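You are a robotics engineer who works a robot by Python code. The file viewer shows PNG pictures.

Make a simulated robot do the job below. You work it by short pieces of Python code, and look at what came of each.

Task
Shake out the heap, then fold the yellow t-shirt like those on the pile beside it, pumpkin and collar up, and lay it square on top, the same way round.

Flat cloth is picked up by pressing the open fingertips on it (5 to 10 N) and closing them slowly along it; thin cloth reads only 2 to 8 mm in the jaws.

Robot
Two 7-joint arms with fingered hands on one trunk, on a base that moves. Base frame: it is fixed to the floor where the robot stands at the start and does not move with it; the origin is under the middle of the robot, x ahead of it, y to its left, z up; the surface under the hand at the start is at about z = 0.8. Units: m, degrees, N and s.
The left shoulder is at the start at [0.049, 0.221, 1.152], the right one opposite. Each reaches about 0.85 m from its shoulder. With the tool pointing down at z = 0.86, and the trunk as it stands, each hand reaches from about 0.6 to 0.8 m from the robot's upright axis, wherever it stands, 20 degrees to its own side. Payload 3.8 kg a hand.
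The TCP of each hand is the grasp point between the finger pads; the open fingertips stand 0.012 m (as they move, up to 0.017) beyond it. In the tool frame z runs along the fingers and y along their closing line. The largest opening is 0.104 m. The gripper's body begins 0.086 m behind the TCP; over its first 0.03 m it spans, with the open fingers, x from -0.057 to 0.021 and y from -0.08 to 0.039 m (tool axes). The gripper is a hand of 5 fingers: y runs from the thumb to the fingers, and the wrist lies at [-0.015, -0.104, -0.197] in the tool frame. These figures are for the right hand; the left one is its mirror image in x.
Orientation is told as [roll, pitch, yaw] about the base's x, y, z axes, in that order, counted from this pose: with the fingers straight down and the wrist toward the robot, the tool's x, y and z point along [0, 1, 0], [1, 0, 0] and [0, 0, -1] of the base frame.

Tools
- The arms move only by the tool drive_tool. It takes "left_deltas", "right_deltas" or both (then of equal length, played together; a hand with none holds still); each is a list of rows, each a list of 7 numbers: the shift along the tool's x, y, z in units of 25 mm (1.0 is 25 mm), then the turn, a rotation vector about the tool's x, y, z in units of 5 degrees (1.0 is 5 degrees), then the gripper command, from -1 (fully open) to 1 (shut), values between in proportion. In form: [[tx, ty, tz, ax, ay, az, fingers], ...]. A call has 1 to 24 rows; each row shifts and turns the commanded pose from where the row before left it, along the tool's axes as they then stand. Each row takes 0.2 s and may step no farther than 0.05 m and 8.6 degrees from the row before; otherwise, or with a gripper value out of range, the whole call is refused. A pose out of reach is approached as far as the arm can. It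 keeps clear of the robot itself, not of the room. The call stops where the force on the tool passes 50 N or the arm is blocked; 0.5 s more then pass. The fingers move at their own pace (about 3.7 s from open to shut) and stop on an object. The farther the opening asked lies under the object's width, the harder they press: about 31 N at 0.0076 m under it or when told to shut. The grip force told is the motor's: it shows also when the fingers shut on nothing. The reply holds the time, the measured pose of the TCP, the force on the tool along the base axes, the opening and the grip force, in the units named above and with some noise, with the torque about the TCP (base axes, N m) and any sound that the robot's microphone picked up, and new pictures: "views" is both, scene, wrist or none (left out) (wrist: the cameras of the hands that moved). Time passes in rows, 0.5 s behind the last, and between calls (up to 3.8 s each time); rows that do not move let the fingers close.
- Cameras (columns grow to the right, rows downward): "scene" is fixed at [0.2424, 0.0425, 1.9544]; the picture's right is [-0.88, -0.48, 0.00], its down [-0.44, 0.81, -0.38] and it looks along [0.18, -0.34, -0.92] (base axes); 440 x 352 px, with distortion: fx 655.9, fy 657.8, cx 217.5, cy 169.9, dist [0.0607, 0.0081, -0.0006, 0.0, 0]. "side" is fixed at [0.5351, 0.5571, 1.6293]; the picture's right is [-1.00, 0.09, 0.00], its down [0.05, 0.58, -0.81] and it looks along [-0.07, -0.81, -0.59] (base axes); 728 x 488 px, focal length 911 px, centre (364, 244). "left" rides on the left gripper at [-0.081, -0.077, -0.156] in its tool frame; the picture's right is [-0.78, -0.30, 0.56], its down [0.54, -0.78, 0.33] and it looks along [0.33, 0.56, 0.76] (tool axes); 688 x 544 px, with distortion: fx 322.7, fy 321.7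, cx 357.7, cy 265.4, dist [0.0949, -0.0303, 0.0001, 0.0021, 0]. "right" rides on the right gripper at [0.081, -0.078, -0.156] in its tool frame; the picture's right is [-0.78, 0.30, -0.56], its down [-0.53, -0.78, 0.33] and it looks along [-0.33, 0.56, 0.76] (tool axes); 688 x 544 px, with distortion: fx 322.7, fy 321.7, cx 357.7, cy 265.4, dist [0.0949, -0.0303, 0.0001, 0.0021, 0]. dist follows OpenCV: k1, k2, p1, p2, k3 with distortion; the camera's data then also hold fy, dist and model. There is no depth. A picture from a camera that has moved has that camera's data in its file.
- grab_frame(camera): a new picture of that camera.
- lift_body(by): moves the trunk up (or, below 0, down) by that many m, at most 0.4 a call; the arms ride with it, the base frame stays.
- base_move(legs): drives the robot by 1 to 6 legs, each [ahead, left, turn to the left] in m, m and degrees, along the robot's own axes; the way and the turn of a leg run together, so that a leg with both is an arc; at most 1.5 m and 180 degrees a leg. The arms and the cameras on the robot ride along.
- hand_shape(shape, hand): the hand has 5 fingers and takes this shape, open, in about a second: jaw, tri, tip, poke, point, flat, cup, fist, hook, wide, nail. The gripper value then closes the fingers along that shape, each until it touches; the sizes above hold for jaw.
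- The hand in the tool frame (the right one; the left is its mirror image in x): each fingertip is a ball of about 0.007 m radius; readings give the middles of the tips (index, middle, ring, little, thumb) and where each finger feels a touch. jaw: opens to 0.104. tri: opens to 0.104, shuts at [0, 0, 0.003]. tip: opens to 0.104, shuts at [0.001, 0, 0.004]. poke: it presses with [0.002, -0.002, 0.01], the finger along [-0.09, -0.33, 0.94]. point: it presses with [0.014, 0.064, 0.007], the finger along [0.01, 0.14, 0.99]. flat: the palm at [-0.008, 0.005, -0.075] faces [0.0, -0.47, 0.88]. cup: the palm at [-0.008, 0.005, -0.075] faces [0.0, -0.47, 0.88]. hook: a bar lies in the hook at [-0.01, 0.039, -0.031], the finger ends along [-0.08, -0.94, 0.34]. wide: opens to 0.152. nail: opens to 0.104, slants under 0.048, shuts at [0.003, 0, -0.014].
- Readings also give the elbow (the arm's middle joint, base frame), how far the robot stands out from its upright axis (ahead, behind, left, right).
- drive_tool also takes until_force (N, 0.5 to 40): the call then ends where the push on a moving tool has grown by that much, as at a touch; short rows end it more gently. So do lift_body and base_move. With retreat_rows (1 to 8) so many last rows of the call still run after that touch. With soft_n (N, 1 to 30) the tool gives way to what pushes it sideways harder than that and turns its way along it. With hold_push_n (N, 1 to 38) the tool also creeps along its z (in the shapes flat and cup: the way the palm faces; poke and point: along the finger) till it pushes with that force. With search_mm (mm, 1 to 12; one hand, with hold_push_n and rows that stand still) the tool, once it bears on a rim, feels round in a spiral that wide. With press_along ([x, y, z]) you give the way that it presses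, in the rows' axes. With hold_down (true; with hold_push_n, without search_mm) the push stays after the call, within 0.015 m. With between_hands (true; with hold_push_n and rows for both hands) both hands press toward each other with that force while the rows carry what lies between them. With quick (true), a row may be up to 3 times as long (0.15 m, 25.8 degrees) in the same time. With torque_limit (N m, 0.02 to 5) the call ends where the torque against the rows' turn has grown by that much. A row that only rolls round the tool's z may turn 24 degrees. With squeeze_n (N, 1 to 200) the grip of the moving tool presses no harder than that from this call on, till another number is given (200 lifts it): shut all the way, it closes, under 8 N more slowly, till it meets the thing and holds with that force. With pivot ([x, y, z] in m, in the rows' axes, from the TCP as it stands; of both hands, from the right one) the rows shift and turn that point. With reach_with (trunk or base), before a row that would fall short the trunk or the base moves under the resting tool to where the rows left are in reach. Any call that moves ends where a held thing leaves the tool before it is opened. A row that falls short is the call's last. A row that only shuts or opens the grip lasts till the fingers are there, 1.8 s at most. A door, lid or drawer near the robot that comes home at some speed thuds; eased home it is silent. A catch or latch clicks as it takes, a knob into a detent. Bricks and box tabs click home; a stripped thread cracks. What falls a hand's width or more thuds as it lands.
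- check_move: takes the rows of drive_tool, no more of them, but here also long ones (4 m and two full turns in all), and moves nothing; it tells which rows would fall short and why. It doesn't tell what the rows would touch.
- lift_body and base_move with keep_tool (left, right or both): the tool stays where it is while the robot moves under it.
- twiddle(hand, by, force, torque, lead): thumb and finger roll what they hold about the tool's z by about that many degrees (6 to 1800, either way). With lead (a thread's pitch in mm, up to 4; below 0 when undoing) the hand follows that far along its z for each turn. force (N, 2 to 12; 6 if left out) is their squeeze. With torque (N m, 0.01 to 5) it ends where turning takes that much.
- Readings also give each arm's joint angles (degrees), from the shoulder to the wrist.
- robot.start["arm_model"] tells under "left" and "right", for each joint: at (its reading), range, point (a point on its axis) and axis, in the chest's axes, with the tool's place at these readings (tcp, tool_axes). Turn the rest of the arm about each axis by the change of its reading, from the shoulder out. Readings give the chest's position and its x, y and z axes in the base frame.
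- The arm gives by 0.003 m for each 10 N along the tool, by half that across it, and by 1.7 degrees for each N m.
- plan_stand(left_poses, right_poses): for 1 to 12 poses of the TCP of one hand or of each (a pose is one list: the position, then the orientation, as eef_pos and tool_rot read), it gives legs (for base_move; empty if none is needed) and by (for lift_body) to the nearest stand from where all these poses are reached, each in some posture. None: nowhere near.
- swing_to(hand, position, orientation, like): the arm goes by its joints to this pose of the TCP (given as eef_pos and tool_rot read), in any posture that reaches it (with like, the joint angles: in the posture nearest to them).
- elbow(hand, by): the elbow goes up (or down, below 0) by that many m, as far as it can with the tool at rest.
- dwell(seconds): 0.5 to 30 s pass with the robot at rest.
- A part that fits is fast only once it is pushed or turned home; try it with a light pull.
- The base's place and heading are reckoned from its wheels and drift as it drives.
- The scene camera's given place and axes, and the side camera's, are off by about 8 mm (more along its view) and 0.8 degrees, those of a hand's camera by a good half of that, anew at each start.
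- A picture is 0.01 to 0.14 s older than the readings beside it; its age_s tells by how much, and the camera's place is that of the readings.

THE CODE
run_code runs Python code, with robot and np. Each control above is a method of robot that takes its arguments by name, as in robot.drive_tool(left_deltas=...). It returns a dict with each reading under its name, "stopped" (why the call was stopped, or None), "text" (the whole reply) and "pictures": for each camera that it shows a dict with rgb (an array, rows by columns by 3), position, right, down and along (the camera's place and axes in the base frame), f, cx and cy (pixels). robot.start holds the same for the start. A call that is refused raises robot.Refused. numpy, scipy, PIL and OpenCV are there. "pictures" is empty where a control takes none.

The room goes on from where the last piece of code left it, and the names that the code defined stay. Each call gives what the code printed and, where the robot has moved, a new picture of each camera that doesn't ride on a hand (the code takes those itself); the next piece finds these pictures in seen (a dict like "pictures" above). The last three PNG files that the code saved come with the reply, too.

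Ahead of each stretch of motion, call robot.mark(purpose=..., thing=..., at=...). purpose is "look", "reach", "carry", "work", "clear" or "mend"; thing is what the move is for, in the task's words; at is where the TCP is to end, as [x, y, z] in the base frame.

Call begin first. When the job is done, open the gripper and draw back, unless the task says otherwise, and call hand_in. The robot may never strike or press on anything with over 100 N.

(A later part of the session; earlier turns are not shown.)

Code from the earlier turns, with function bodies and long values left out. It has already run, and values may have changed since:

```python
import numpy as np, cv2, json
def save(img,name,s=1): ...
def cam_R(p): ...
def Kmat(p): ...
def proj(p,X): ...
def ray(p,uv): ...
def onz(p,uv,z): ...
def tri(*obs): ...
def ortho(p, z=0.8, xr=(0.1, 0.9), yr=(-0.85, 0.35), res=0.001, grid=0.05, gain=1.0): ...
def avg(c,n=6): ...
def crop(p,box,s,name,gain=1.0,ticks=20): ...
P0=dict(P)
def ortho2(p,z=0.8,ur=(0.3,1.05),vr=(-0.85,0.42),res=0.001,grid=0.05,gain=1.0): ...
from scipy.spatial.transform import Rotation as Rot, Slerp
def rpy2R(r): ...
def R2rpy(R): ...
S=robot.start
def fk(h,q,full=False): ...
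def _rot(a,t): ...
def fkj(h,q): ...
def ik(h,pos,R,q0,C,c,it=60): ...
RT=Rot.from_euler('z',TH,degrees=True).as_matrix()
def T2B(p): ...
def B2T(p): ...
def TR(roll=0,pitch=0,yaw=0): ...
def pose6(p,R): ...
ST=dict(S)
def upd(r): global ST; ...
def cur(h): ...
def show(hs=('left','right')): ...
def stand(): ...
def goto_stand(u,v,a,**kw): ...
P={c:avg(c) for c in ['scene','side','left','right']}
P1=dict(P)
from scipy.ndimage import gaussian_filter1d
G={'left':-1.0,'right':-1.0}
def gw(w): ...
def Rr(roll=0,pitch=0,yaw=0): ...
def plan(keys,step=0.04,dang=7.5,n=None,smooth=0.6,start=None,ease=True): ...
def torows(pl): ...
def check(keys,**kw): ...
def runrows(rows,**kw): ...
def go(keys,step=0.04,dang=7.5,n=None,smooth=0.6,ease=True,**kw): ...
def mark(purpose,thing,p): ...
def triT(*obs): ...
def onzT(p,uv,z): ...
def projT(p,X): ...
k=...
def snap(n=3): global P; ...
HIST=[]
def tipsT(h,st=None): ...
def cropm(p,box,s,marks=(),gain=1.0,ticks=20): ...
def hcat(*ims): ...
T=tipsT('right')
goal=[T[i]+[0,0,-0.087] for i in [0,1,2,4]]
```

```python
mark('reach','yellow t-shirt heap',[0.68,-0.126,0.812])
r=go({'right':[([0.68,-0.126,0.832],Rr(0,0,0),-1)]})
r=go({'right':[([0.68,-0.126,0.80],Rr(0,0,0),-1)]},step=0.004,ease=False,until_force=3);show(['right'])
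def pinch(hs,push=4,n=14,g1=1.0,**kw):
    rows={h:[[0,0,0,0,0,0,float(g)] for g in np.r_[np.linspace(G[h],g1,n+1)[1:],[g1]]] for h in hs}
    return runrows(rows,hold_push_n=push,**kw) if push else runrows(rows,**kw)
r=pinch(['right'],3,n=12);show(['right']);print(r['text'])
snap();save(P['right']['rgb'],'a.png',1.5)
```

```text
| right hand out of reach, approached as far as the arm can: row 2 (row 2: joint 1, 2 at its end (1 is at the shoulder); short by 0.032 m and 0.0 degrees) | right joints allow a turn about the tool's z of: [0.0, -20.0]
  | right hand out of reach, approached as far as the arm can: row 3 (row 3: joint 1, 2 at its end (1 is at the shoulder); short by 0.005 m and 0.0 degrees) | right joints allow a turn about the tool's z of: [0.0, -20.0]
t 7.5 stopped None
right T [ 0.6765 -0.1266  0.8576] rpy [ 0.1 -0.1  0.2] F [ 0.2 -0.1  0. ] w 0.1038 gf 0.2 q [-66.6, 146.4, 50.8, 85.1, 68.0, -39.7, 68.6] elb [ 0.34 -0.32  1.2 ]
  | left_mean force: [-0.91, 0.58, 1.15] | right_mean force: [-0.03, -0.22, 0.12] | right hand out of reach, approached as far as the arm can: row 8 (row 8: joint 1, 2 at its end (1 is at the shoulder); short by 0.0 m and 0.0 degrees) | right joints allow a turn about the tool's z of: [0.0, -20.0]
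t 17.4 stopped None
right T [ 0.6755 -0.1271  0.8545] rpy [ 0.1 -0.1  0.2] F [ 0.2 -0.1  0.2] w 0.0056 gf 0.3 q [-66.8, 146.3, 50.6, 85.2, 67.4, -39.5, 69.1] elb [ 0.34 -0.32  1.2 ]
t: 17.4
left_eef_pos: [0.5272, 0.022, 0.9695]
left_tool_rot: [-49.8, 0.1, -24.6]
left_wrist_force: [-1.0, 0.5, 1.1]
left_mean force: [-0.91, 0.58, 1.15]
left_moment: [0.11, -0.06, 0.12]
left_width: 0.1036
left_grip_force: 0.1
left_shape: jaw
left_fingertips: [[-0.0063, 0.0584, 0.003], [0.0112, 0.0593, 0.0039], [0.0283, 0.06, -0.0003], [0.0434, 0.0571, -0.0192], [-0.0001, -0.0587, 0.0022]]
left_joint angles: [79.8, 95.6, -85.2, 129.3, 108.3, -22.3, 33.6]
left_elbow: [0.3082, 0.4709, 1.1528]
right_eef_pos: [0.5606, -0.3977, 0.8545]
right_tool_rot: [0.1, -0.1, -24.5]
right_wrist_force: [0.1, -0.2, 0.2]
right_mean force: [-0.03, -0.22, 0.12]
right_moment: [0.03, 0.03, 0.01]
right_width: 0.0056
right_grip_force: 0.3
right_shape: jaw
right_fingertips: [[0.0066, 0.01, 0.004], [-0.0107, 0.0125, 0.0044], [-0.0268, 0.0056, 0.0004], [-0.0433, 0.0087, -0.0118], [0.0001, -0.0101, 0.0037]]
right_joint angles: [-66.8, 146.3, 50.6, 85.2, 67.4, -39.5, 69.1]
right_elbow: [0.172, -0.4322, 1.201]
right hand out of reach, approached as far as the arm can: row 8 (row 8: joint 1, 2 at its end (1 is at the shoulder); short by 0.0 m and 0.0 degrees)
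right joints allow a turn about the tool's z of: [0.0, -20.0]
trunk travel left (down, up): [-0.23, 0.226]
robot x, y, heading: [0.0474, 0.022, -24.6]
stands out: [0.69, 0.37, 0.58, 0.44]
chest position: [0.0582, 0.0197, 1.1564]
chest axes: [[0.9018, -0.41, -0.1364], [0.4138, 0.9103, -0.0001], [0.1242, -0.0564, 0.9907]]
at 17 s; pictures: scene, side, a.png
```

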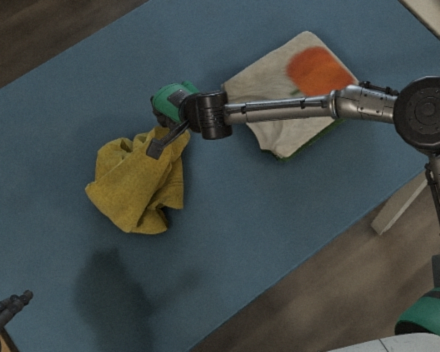

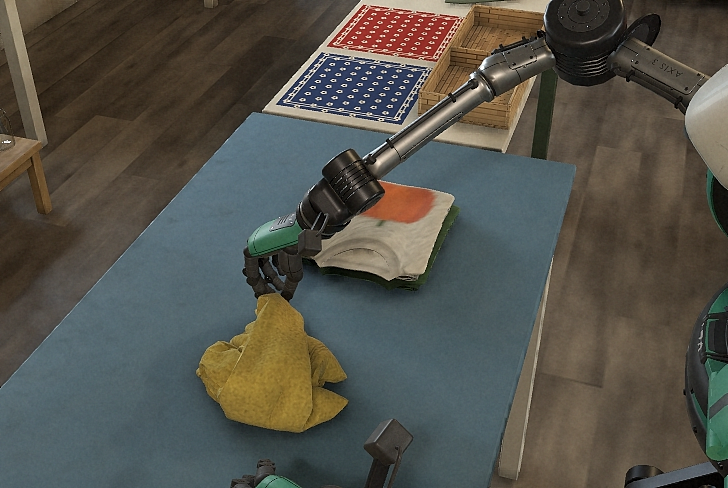

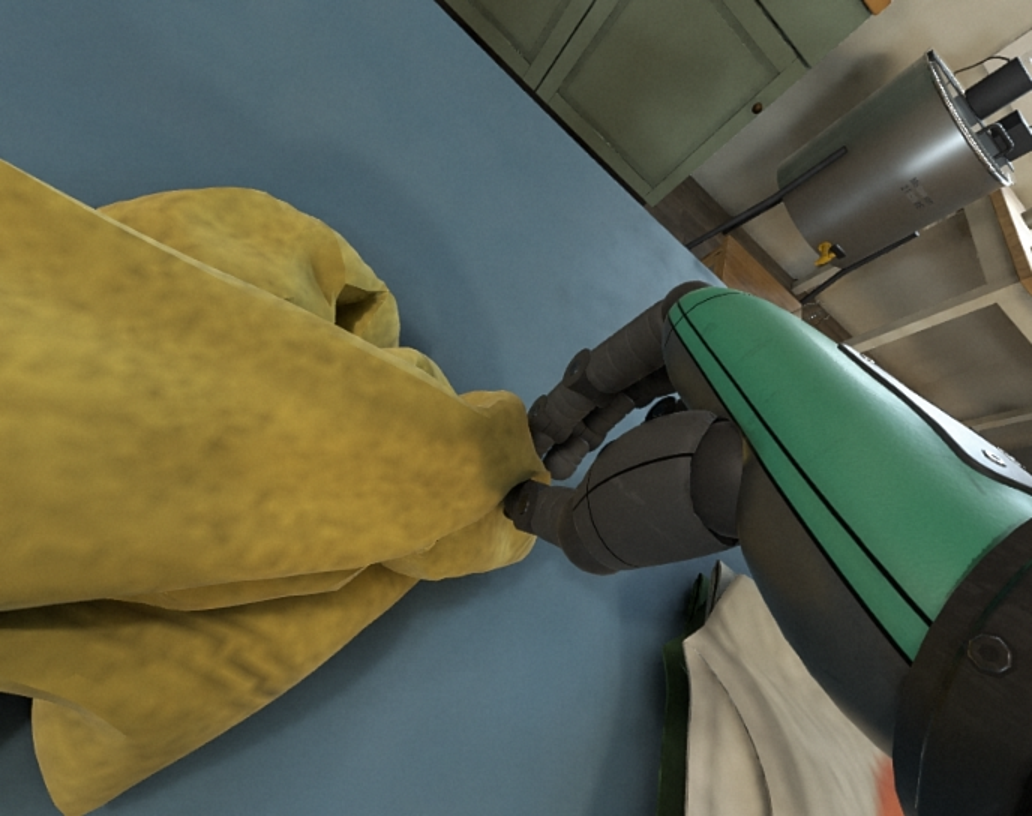

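```python
T=tipsT('right')
save(hcat(cropm(P['side'],(220,230,340,350),5,T),cropm(P['left'],(470,140,590,260),5,T),cropm(P['right'],(290,240,410,390),4,T)),'a.png')
# self-motion of the right arm at this tool pose
def selfmotion(h,pos,R,q0,st=None):
    st=st or ST; C=np.array(st['chest axes']).T;c=np.array(st['chest position']); out=[]
    for sgn in(1,-1):
        q=np.array(q0,float);prev=None
        for i in range(40):
            p,Rr_,J,ps=fkj(h,q); nv=np.linalg.svd(J)[2][-1]
            nv=nv*(sgn if prev is None else np.sign(nv@prev)); prev=nv
            q2,e,ps=ik(h,T2B(pos),RT@R,q+nv*12,C,c)
            if e>0.003 or np.linalg.norm(q2-q)<3: break
            q=q2; out.append((sgn*(i+1),q.round(0),B2T(ps[3]).round(2)))
    return sorted(out,key=lambda x:x[0])
for o in selfmotion('right',*cur('right'),ST['right_joint angles']): print(o)
```

```text
at 17 s; pictures: a.png
```

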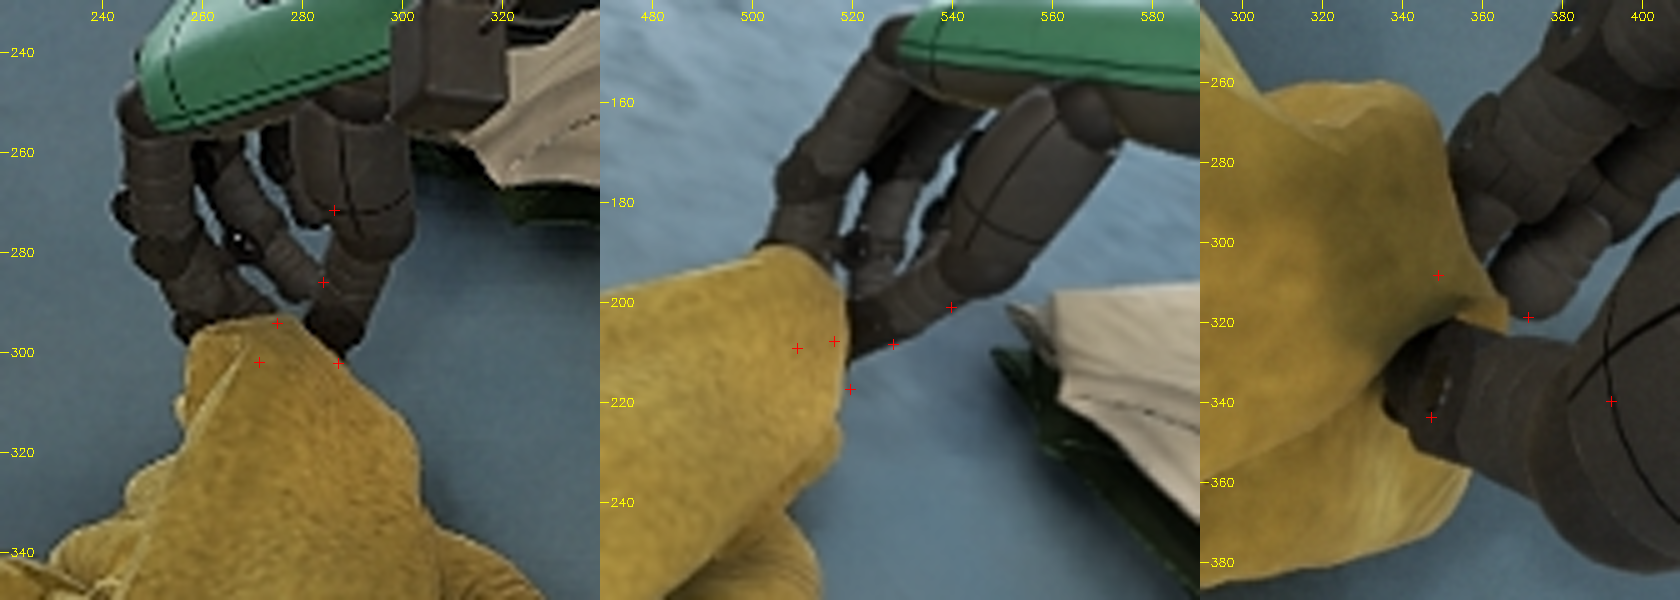

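```python
def runrows(rows,**kw):
    n=len(next(iter(rows.values())))
    for i in range(0,n,24):
        r=upd(robot.drive_tool(**{h+'_deltas':v[i:i+24] for h,v in rows.items()},**kw))
        for h in rows: G[h]=rows[h][min(i+23,n-1)][6]
        extra=[l for l in r['text'].split('\n') if l.split(':')[0] not in S and not l.startswith('robot x') and 'joints allow' not in l]
        if extra: print('  |',' | '.join(extra))
        if 'out of reach' in r['text']: show(); raise RuntimeError('out of reach')
        if r['stopped']: print('STOPPED',r['stopped']); break
    return r
check({'right':[([0.665,-0.11,0.95],None),([0.64,-0.04,1.15],Rr(30,0,0)),([0.58,0.0,1.40],Rr(65,0,0))]})
check({'right':[([0.665,-0.11,0.95],None),([0.64,-0.04,1.15],Rr(30,-10,0)),([0.60,0.0,1.40],Rr(65,-20,0))]})
```

```text
16 rows; every row is in reach
right fingertips at the last pose, as now bent (base frame): [[0.54, -0.241, 1.403], [0.539, -0.248, 1.388], [0.529, -0.255, 1.375], [0.523, -0.272, 1.366], [0.52, -0.236, 1.398]]
16 rows; every row is in reach
right fingertips at the last pose, as now bent (base frame): [[0.557, -0.249, 1.406], [0.56, -0.258, 1.393], [0.555, -0.267, 1.378], [0.552, -0.285, 1.37], [0.54, -0.244, 1.395]]
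at 17 s; pictures: scene, side
```

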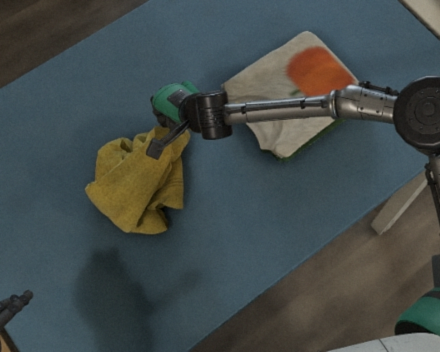

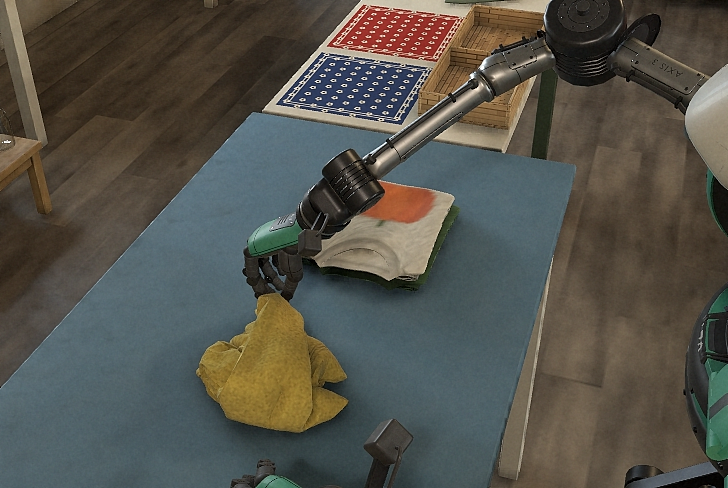

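```python
mark('work','yellow t-shirt (shake out)',[0.60,0.0,1.40])
r=runrows({'right':[[0,0,0,0,0,0,1.0]]});show(['right'])
r=go({'right':[([0.665,-0.11,0.95],None),([0.64,-0.04,1.15],Rr(30,-10,0)),([0.60,0.0,1.40],Rr(65,-20,0))]},step=0.035);show()
snap();save(P['left']['rgb'],'a.png',1.5);save(P['right']['rgb'],'b.png',1.5)
```

```text
| left_mean force: [-0.93, 0.56, 1.21] | right_mean force: [-0.07, -0.22, 0.1]
t 18.5 stopped None
right T [ 0.6755 -0.1271  0.8545] rpy [ 0.1 -0.1  0.2] F [-0.  -0.1  0.2] w 0.0032 gf 31.4 q [-66.8, 146.3, 50.6, 85.2, 67.4, -39.5, 69.1] elb [ 0.34 -0.32  1.2 ]
t 22.7 stopped None
left T [0.4698 0.2403 0.9695] rpy [-49.8   0.1   0.1] F [-1.4  0.2  1.3] w 0.1036 gf 0.0 q [79.9, 95.6, -85.2, 129.3, 108.3, -22.3, 33.6] elb [0.08 0.56 1.15]
right T [6.0120e-01 3.0000e-04 1.3996e+00] rpy [ 64.9 -19.8  -0. ] F [ 0.2 -0.7 -0.4] w 0.0032 gf 30.4 q [-45.2, 131.4, 87.8, 89.4, 116.2, -31.7, 58.6] elb [ 0.26 -0.38  1.28]
at 23 s; pictures: scene, side, a.png, b.png
```

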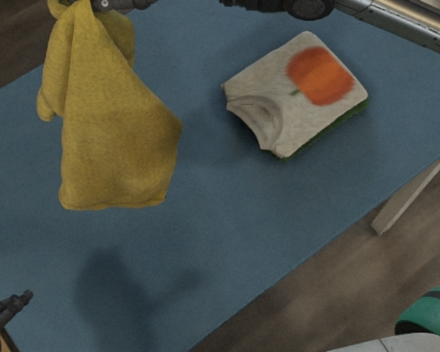

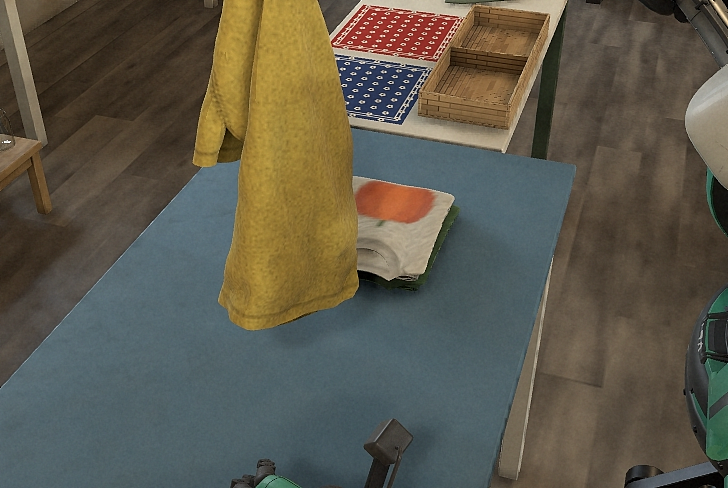

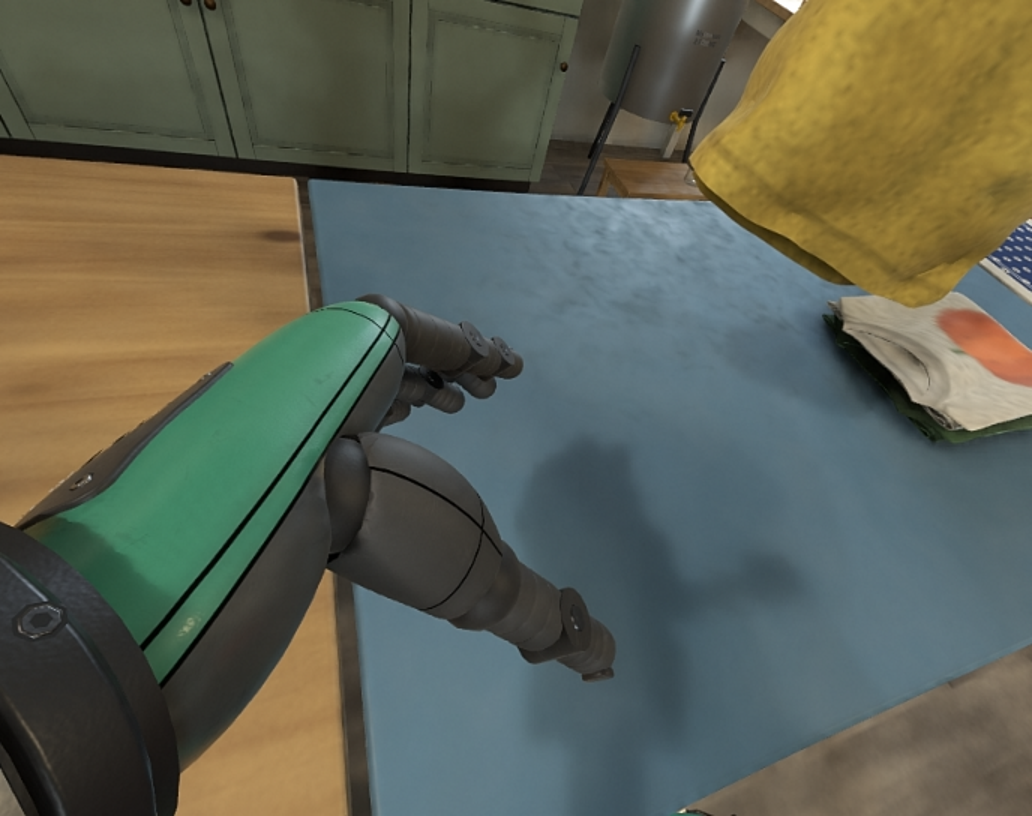

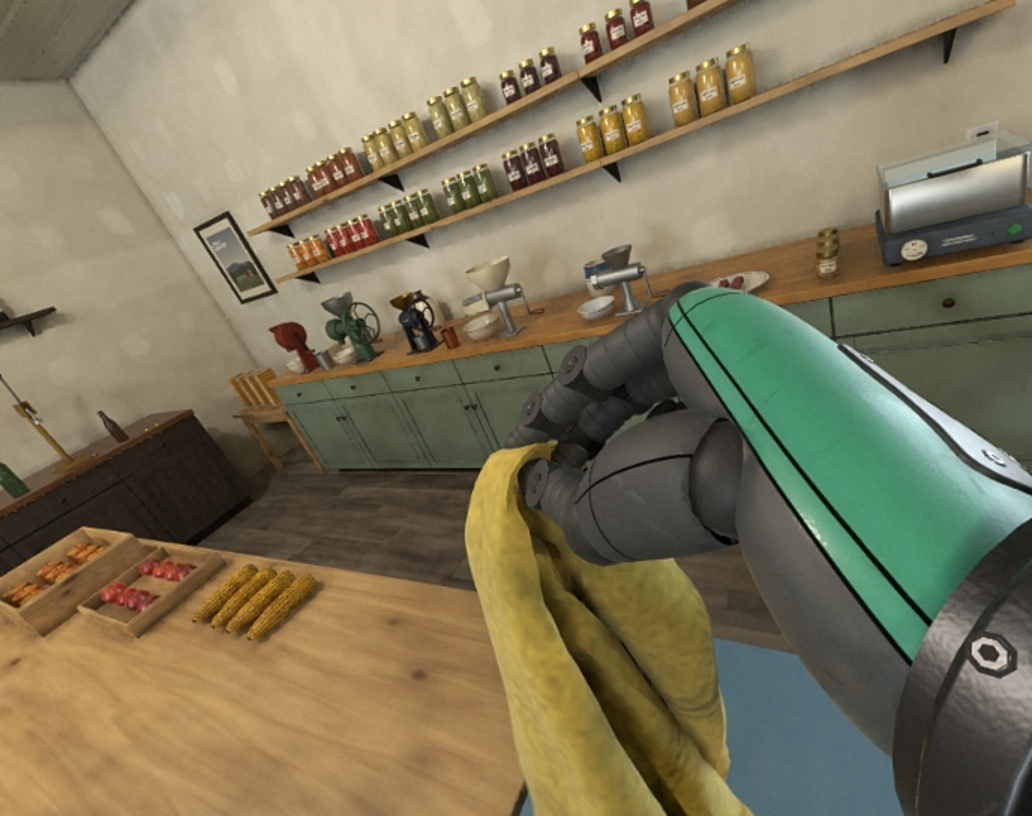

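```python
save(hcat(crop(P['side'],(170,0,380,340),3,None),crop(P['scene'],(20,0,200,225),4.5,None,1.5)),'a.png')
save(hcat(crop(P['right'],(290,260,540,544),3,None),crop(P['left'],(440,0,688,220),3,None)),'b.png')
print('sleeve',triT((P['side'],(205,166)),(P['scene'],(45,120))))
print('hem1',triT((P['side'],(219,297)),(P['scene'],(59,195)),(P['left'],(460,108))))
print('hem2',triT((P['side'],(252,330)),(P['scene'],(68,209))))
print('hem3',triT((P['side'],(357,290)),(P['scene'],(163,201)),(P['left'],(620,203))))
```

```text
sleeve (array([0.642 , 0.0875, 1.1912]), array([0.0041, 0.0041]))
hem1 (array([0.6183, 0.1197, 1.0426]), array([0.0155, 0.0066, 0.0112]))
hem2 (array([0.5875, 0.1257, 1.0347]), array([0.0035, 0.0035]))
hem3 (array([0.5225, 0.0024, 1.0089]), array([0.004 , 0.0041, 0.0005]))
at 23 s; pictures: a.png, b.png
```

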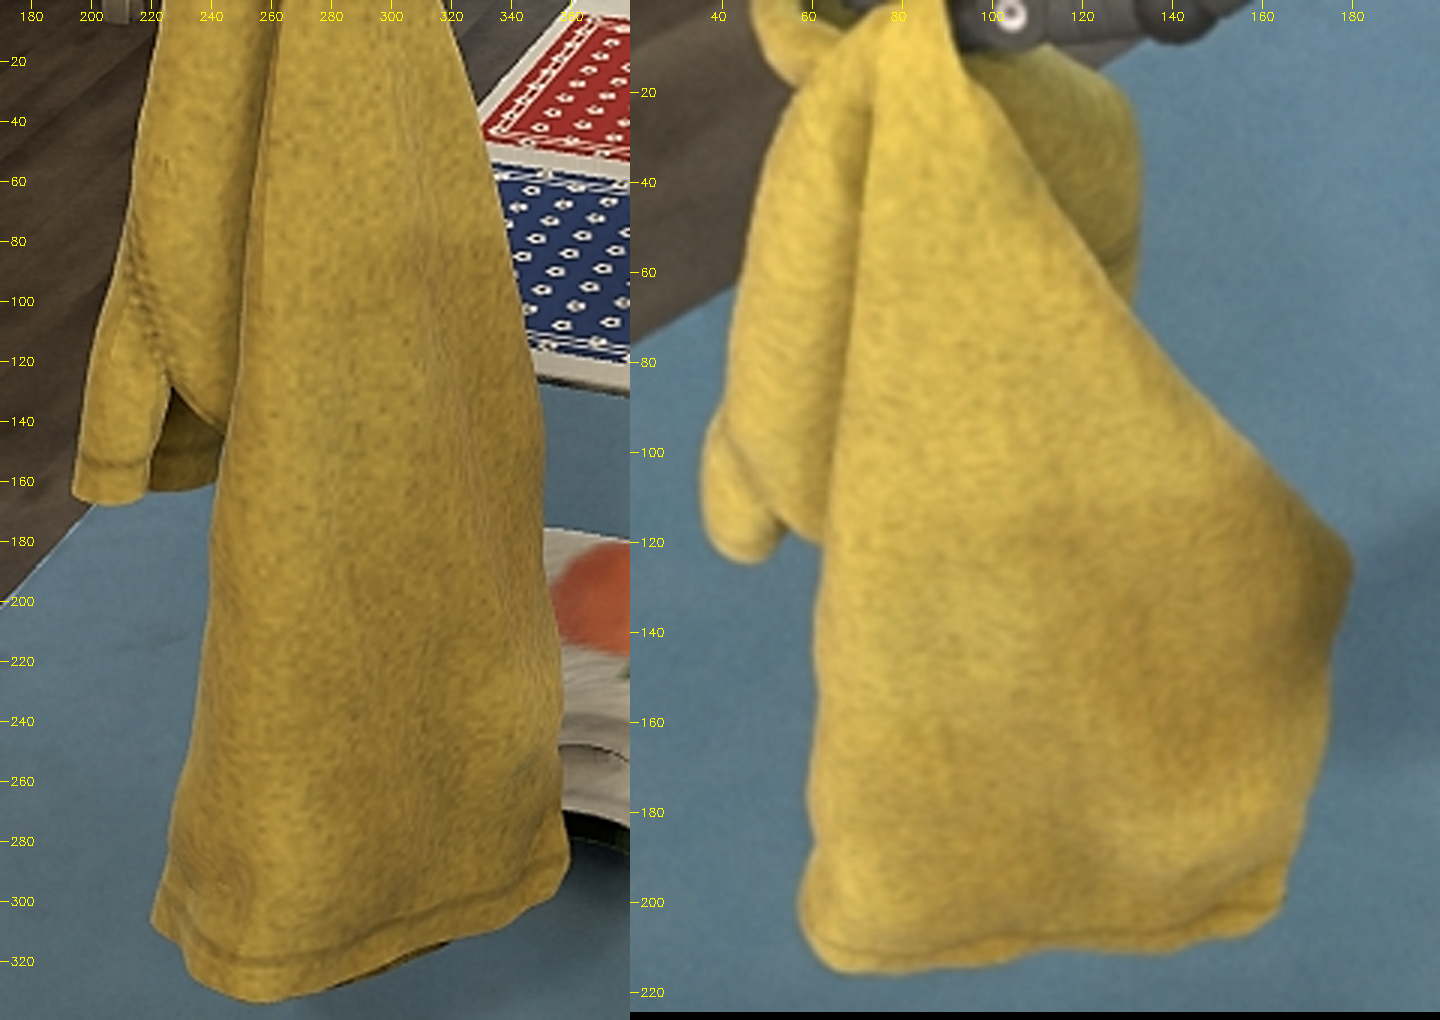

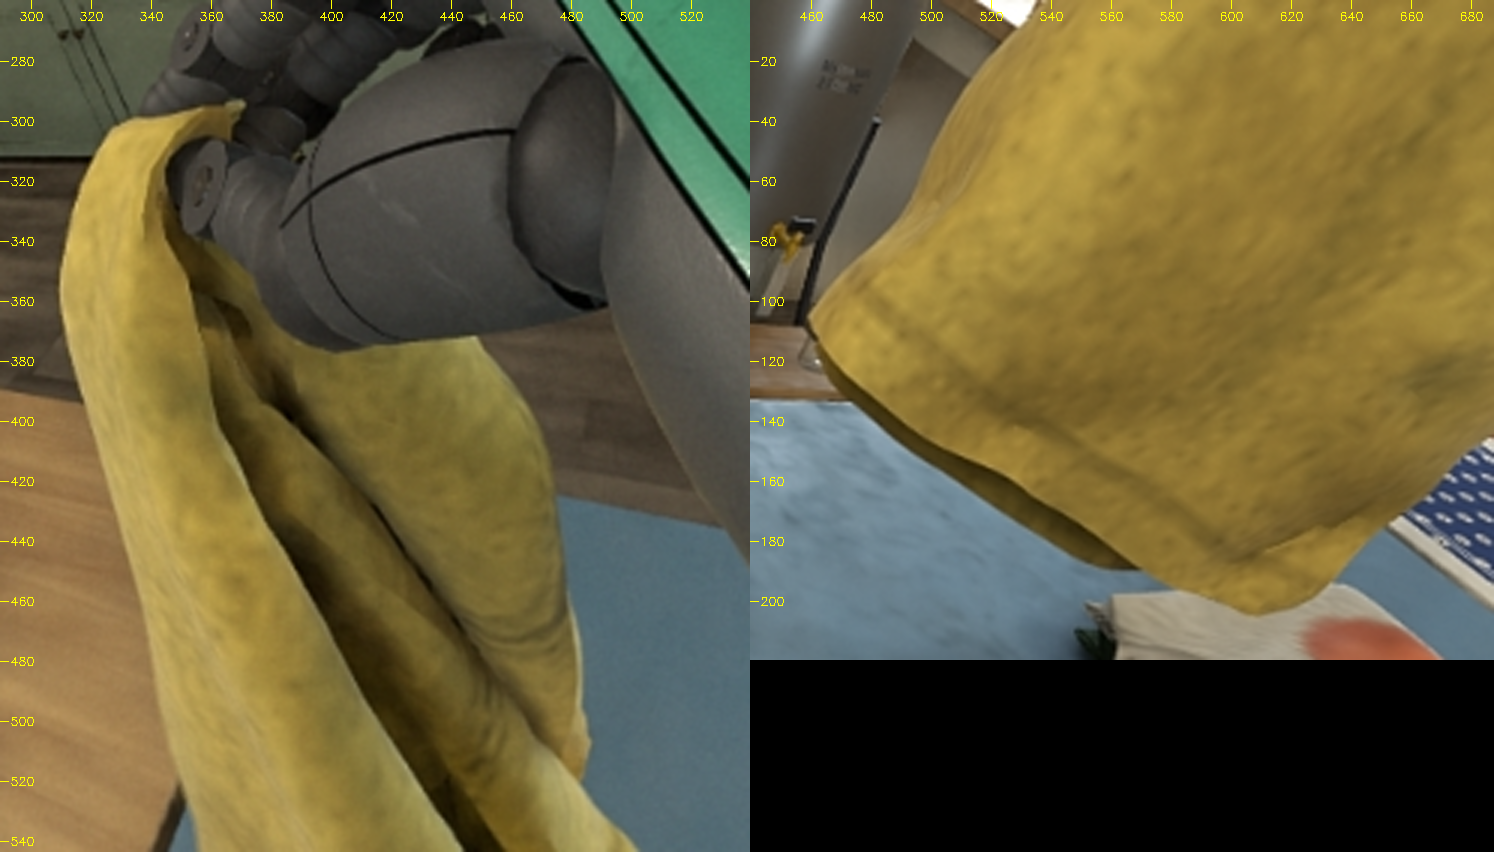

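```python
k={'right':[([0.55,-0.04,1.29],Rr(65,-20,30))],'left':[([0.60,0.22,1.17],Rr(-85,0,0),-1)]}
r=check(k,step=0.03)
if 'every row' in r['text']:
    mark('reach','yellow t-shirt, left shoulder',[0.60,0.22,1.17])
    r=go(k,step=0.03);show()
    snap();save(P['left']['rgb'],'a.png',1.5);save(P['right']['rgb'],'b.png',1.5)
```

```text
9 rows; every row is in reach
left fingertips at the last pose, as now bent (base frame): [[0.688, -0.077, 1.176], [0.689, -0.077, 1.159], [0.693, -0.072, 1.143], [0.698, -0.053, 1.129], [0.583, -0.027, 1.17]]
right fingertips at the last pose, as now bent (base frame): [[0.489, -0.258, 1.298], [0.494, -0.268, 1.282], [0.497, -0.276, 1.268], [0.503, -0.293, 1.26], [0.483, -0.266, 1.288]]
t 27.5 stopped None
left T [0.5998 0.2216 1.1703] rpy [-85.3   0.1  -0.1] F [-0.7  0.2  2.4] w 0.1036 gf 0.0 q [78.1, 72.9, -63.8, 100.7, 152.7, -29.5, 21.4] elb [0.19 0.54 1.13]
right T [ 0.5508 -0.0385  1.2889] rpy [ 65.  -20.5  29.8] F [ 0.5 -0.6  0. ] w 0.0032 gf 31.3 q [-67.6, 123.6, 97.5, 87.7, 160.7, -49.7, 1.2] elb [ 0.26 -0.4   1.2 ]
at 28 s; pictures: scene, side, a.png, b.png
```

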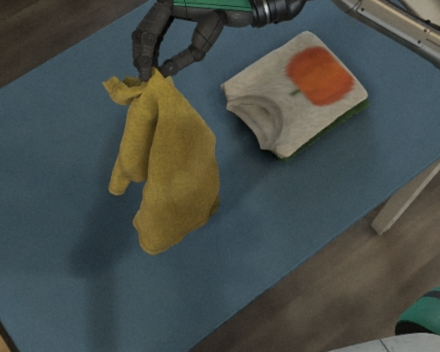

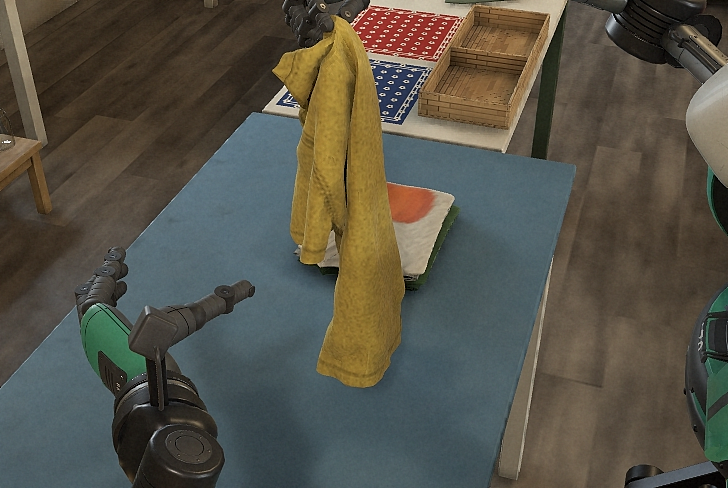

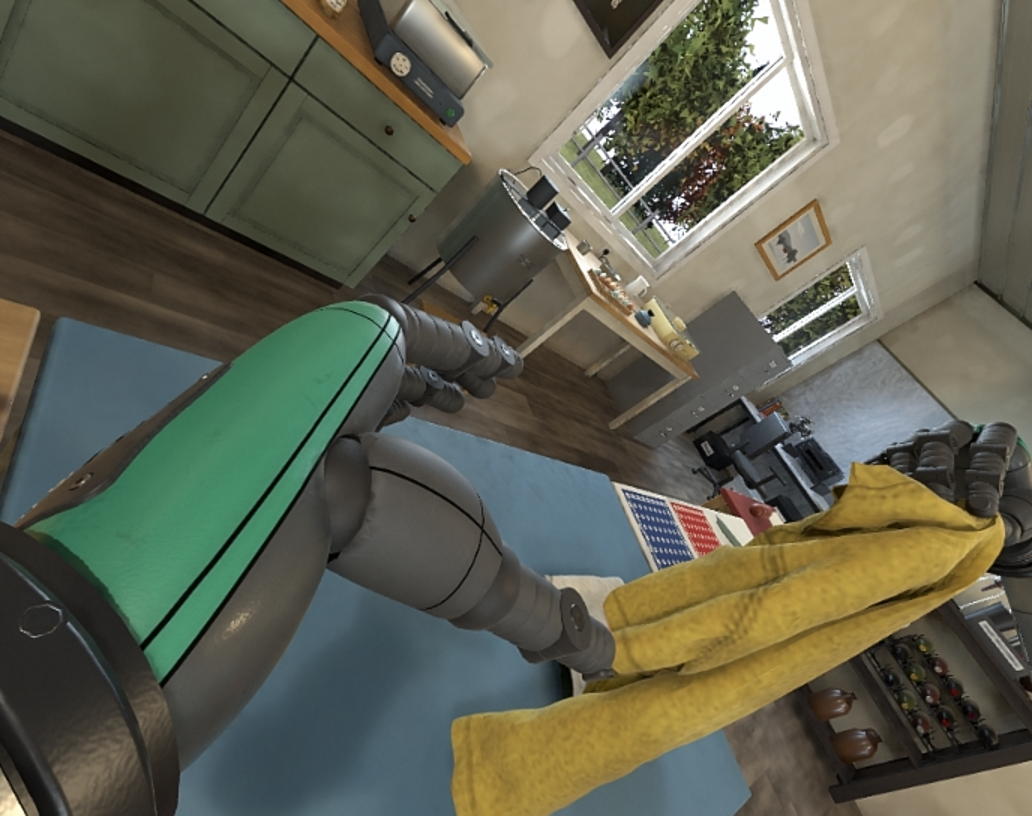

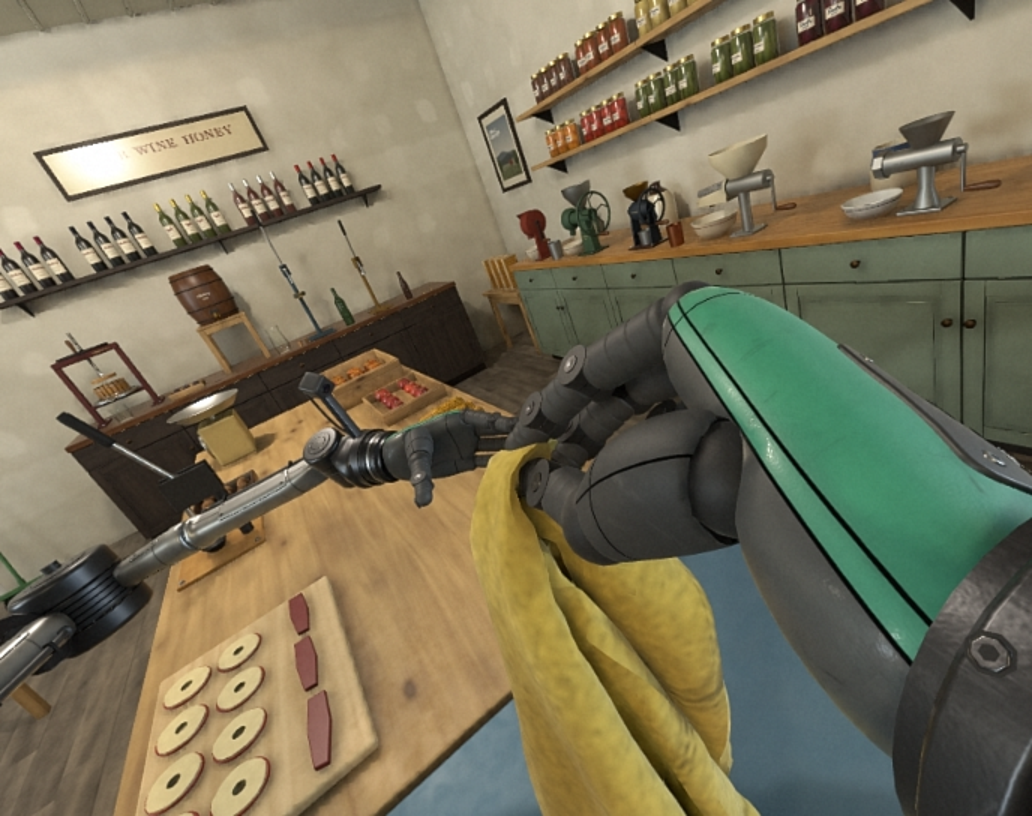

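```python
def upright(p,center,fov=40,size=(700,900),gain=1.0,marks=()):
    """virtual upright pinhole view aimed at a table-frame point"""
    c=T2B(center)-p['position'];a=c/np.linalg.norm(c);rt=np.cross(a,[0,0,1.]);rt/=np.linalg.norm(rt);dn=np.cross(a,rt)
    W,H=size;f=H/2/np.tan(np.radians(fov/2))
    q=dict(position=p['position'],right=rt,down=dn,along=a,f=f,cx=W/2,cy=H/2)
    xx,yy=np.meshgrid(np.arange(W),np.arange(H))
    D=a+((xx-W/2)/f)[...,None]*rt+((yy-H/2)/f)[...,None]*dn
    uv=proj(p,p['position']+D).astype(np.float32)
    q['rgb']=np.clip(cv2.remap(p['rgb'],uv[...,0],uv[...,1],cv2.INTER_CUBIC)*float(gain),0,255).astype(np.uint8)
    return q
def view(q,marks=(),ticks=50): return cropm(q,(0,0,q['rgb'].shape[1],q['rgb'].shape[0]),1,marks,1.0,ticks)
UL=upright(P['left'],[0.57,0.0,1.16],46,(560,1000))
save(hcat(view(UL),crop(P['side'],(260,0,400,290),3.5,None),crop(P['scene'],(90,55,200,215),6,None,1.5)),'a.png')
```

```text
at 28 s; pictures: a.png
```

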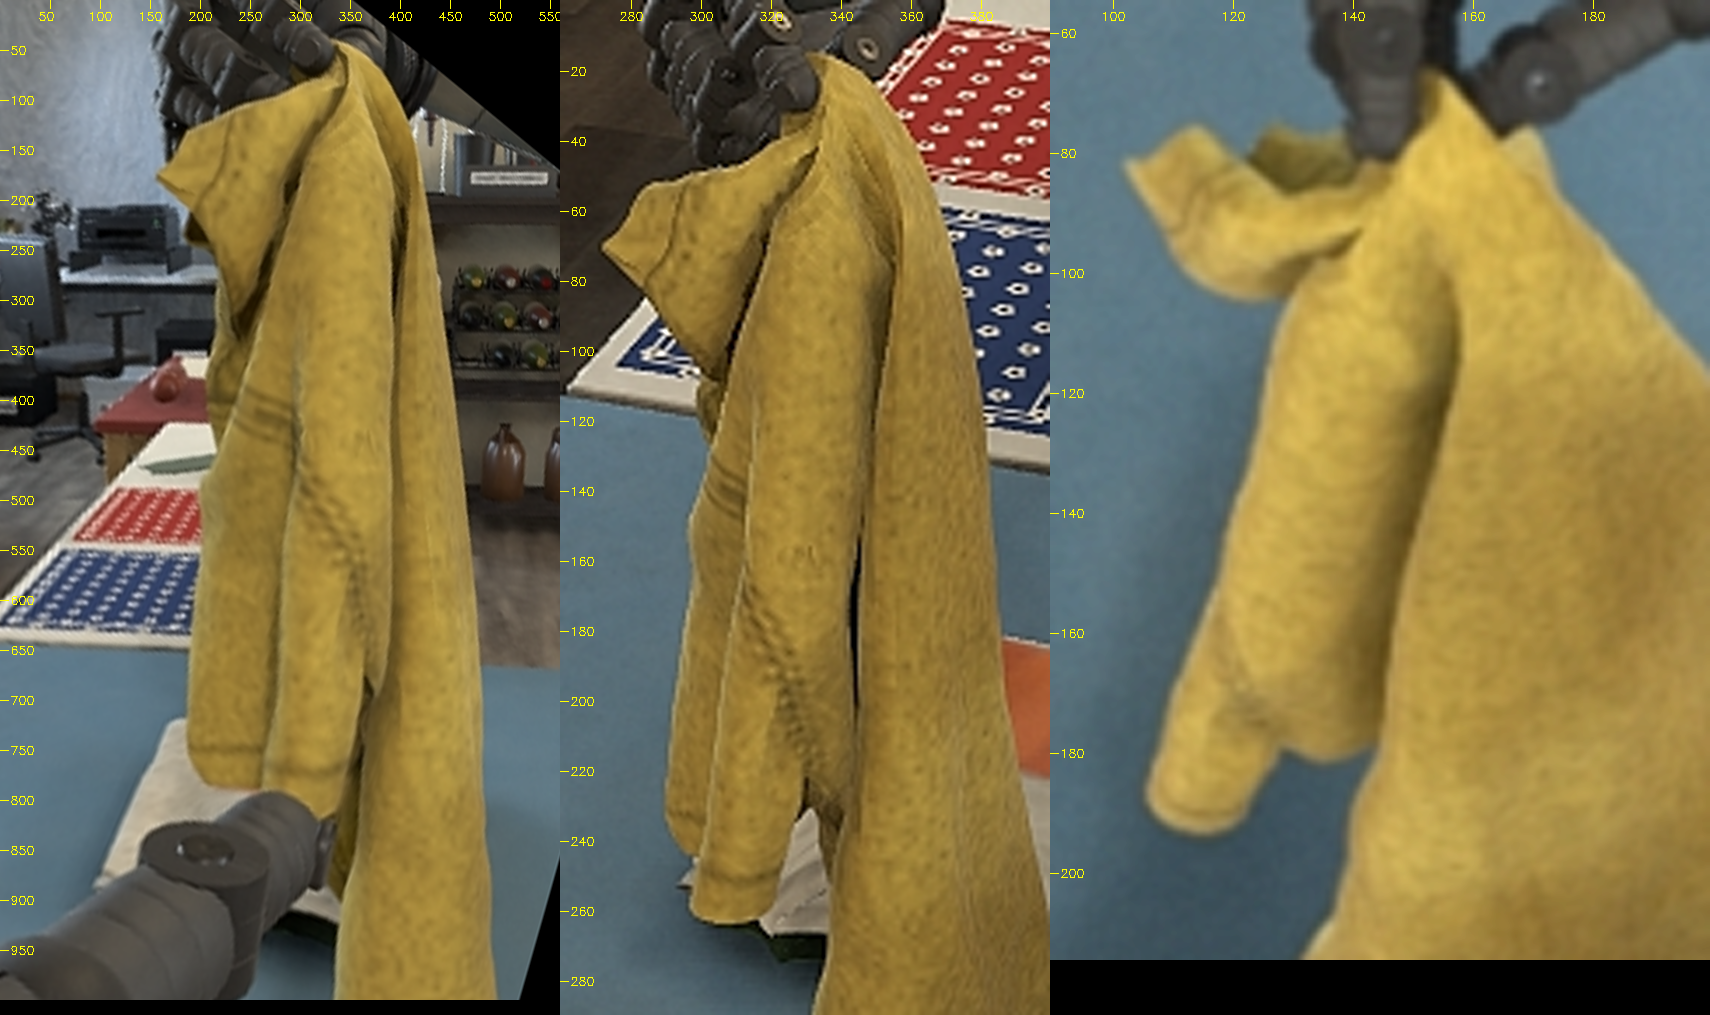

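```python
F={'farseam':[(UL,(262,412)),(P['side'],(307,139))],
'farseam edge':[(UL,(228,408)),(P['side'],(301,133))],
'far hemline edge':[(UL,(190,750)),(P['side'],(290,233))],
'far hemline':[(UL,(230,750)),(P['side'],(295,234))],
'near hemline':[(UL,(300,770)),(P['side'],(308,251)),(P['scene'],(113,190))],
'armpit':[(UL,(364,690)),(P['side'],(329.5,223)),(P['scene'],(128,177))],
'near seam':[(UL,(305,470)),(P['side'],(313,168))],
'collar tip':[(UL,(158,178)),(P['side'],(272,70)),(P['scene'],(102,81.5))],
'pinch':[(UL,(338,40)),(P['side'],(331,14.5)),(P['scene'],(154,66))],
}
for k,o in F.items(): print(k,triT(*o))
print(tipsT('right').round(3))
```

```text
farseam (array([0.5729, 0.0019, 1.1878]), array([0.0033, 0.0033]))
farseam edge (array([ 0.5855, -0.0109,  1.1859]), array([0.004, 0.004]))
far hemline edge (array([ 0.6029, -0.0121,  1.0581]), array([0.0029, 0.0029]))
far hemline (array([0.5859, 0.009 , 1.0723]), array([0.0005, 0.0005]))
near hemline (array([0.5526, 0.0609, 1.0944]), array([0.0037, 0.0038, 0.0011]))
armpit (array([0.5408, 0.0361, 1.1136]), array([0.0033, 0.0055, 0.0072]))
near seam (array([0.5552, 0.0319, 1.176 ]), array([0.0041, 0.0041]))
collar tip (array([0.6046, 0.0108, 1.2616]), array([0.0011, 0.0055, 0.0044]))
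pinch (array([ 0.5592, -0.0383,  1.3048]), array([0.0033, 0.0039, 0.0059]))
[[ 0.553 -0.029  1.297]
 [ 0.562 -0.035  1.282]
 [ 0.567 -0.043  1.268]
 [ 0.581 -0.055  1.26 ]
 [ 0.551 -0.039  1.289]]
at 28 s; pictures: none, as the robot has not moved
```

```python
p=HIST[0]['left'];st=HIST[0]['ST']
a=cropm(p,(255,205,365,295),7,tipsT('left',st),1.8,10);b=cropm(p,(345,385,435,475),7,tipsT('left',st),1.8,10)
p=HIST[0]['right']
c=cropm(p,(350,200,460,290),7,tipsT('right',st),1.8,10);d=cropm(p,(280,375,370,465),7,tipsT('right',st),1.8,10)
save(np.vstack([hcat(a,b),hcat(c,d)]),'a.png')
print(projT(HIST[0]['left'],tipsT('left',st)).round(1));print(projT(HIST[0]['right'],tipsT('right',st)).round(1))
print([round(0.007*322/np.linalg.norm(T2B(t)-p['position']),1) for t in tipsT('right',st)])
```

```text
[[342.  247.5]
 [323.7 260.6]
 [302.  270.6]
 [267.7 276.8]
 [396.4 434.9]]
[[372.1 249. ]
 [390.6 261.1]
 [411.9 272.9]
 [447.1 278.1]
 [318.4 439.6]]
[np.float64(10.2), np.float64(9.8), np.float64(9.7), np.float64(9.9), np.float64(12.6)]
at 28 s; pictures: a.png
```

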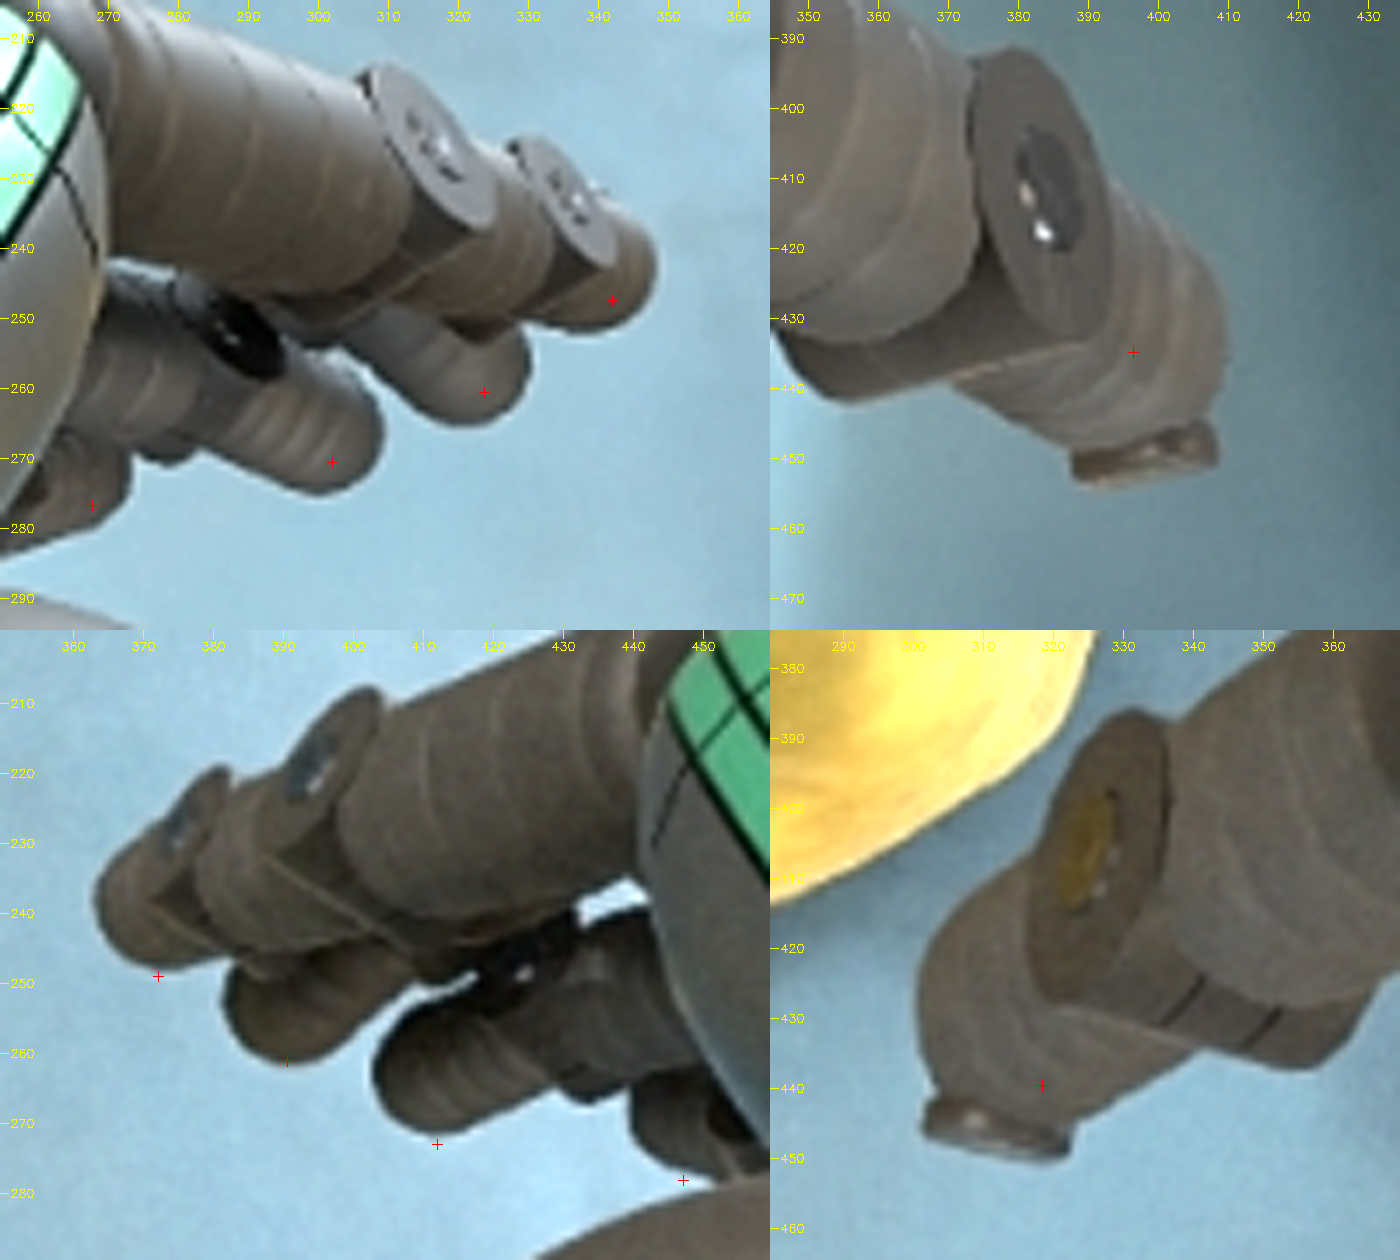

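```python
from scipy.sparse import lil_matrix
IM=[('left',P0['left'],S,0),('right',P0['right'],S,0),('left',P1['left'],None,1),('right',P1['right'],None,1),('side',P0['side'],None,-1),('scene',P1['scene'],None,-1)]
for H_ in HIST:
    IM+=[('left',H_['left'],H_['ST'],1),('right',H_['right'],H_['ST'],1)]
IM=[im for i,im in enumerate(IM) if not any(im[0]==o[0] and np.linalg.norm(im[1]['position']-o[1]['position'])<0.005 for o in IM[:i])]
print(len(IM))
sift=cv2.SIFT_create(contrastThreshold=0.02)
def feats(name,p):
    g=cv2.cvtColor(p['rgb'],cv2.COLOR_RGB2GRAY); hsv=cv2.cvtColor(p['rgb'],cv2.COLOR_RGB2HSV)
    m=np.full(g.shape,255,np.uint8); yel=((hsv[...,0]>18)&(hsv[...,0]<30)&(hsv[...,1]>130)).astype(np.uint8); yel=cv2.morphologyEx(yel,cv2.MORPH_OPEN,np.ones((9,9)))
    m[cv2.dilate(yel,np.ones((15,15)))>0]=0
    poly=np.array([(0,340),(150,230),(250,185),(365,225),(365,300),(420,420),(420,465),(340,465),(210,400),(130,544),(0,544)])
    if name=='right': poly=np.c_[712-poly[:,0],poly[:,1]-3]
    if name in('left','right'): cv2.fillPoly(m,[poly.astype(np.int32)],0)
    k,d=sift.detectAndCompute(g,m); return np.array([x.pt for x in k]),d
FE=[feats(n,p) for n,p,_,_ in IM]
bf=cv2.BFMatcher(); M=[]
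for i in range(len(IM)):
    for j in range(i+1,len(IM)):
        c=0
        for a,b in bf.knnMatch(FE[i][1],FE[j][1],k=2):
            if a.distance<0.72*b.distance:
                ua,ub=FE[i][0][a.queryIdx],FE[j][0][a.trainIdx]
                X,e=tri((IM[i][1],ua),(IM[j][1],ub))
                da=np.linalg.norm(X-IM[i][1]['position']);db=np.linalg.norm(X-IM[j][1]['position'])
                if (X-IM[i][1]['position'])@IM[i][1]['along']>0.15 and (X-IM[j][1]['position'])@IM[j][1]['along']>0.15 and e[0]/da<0.02 and e[1]/db<0.02 and da<8:
                    M.append((i,ua,j,ub));c+=1
        if c: print(i,j,c,end='; ')
```

```text
12
0 1 1; 0 2 5; 0 6 1; 0 9 18; 0 10 1; 0 11 25; 1 2 11; 1 3 17; 1 4 3; 1 5 10; 1 6 1; 1 7 8; 1 8 5; 1 9 1; 1 10 7; 1 11 1; 2 3 5; 2 5 1; 2 6 1; 2 7 4; 2 8 1; 2 9 10; 2 10 4; 2 11 11; 3 4 4; 3 5 19; 3 6 9; 3 7 22; 3 8 10; 3 10 5; 4 5 12; 4 6 7; 4 7 5; 4 8 4; 4 10 15; 5 7 2; 5 8 2; 6 7 16; 6 8 13; 6 10 13; 7 8 61; 7 10 6; 8 10 3; 9 10 3; 9 11 104; 10 11 1;
at 28 s; pictures: none, as the robot has not moved
```

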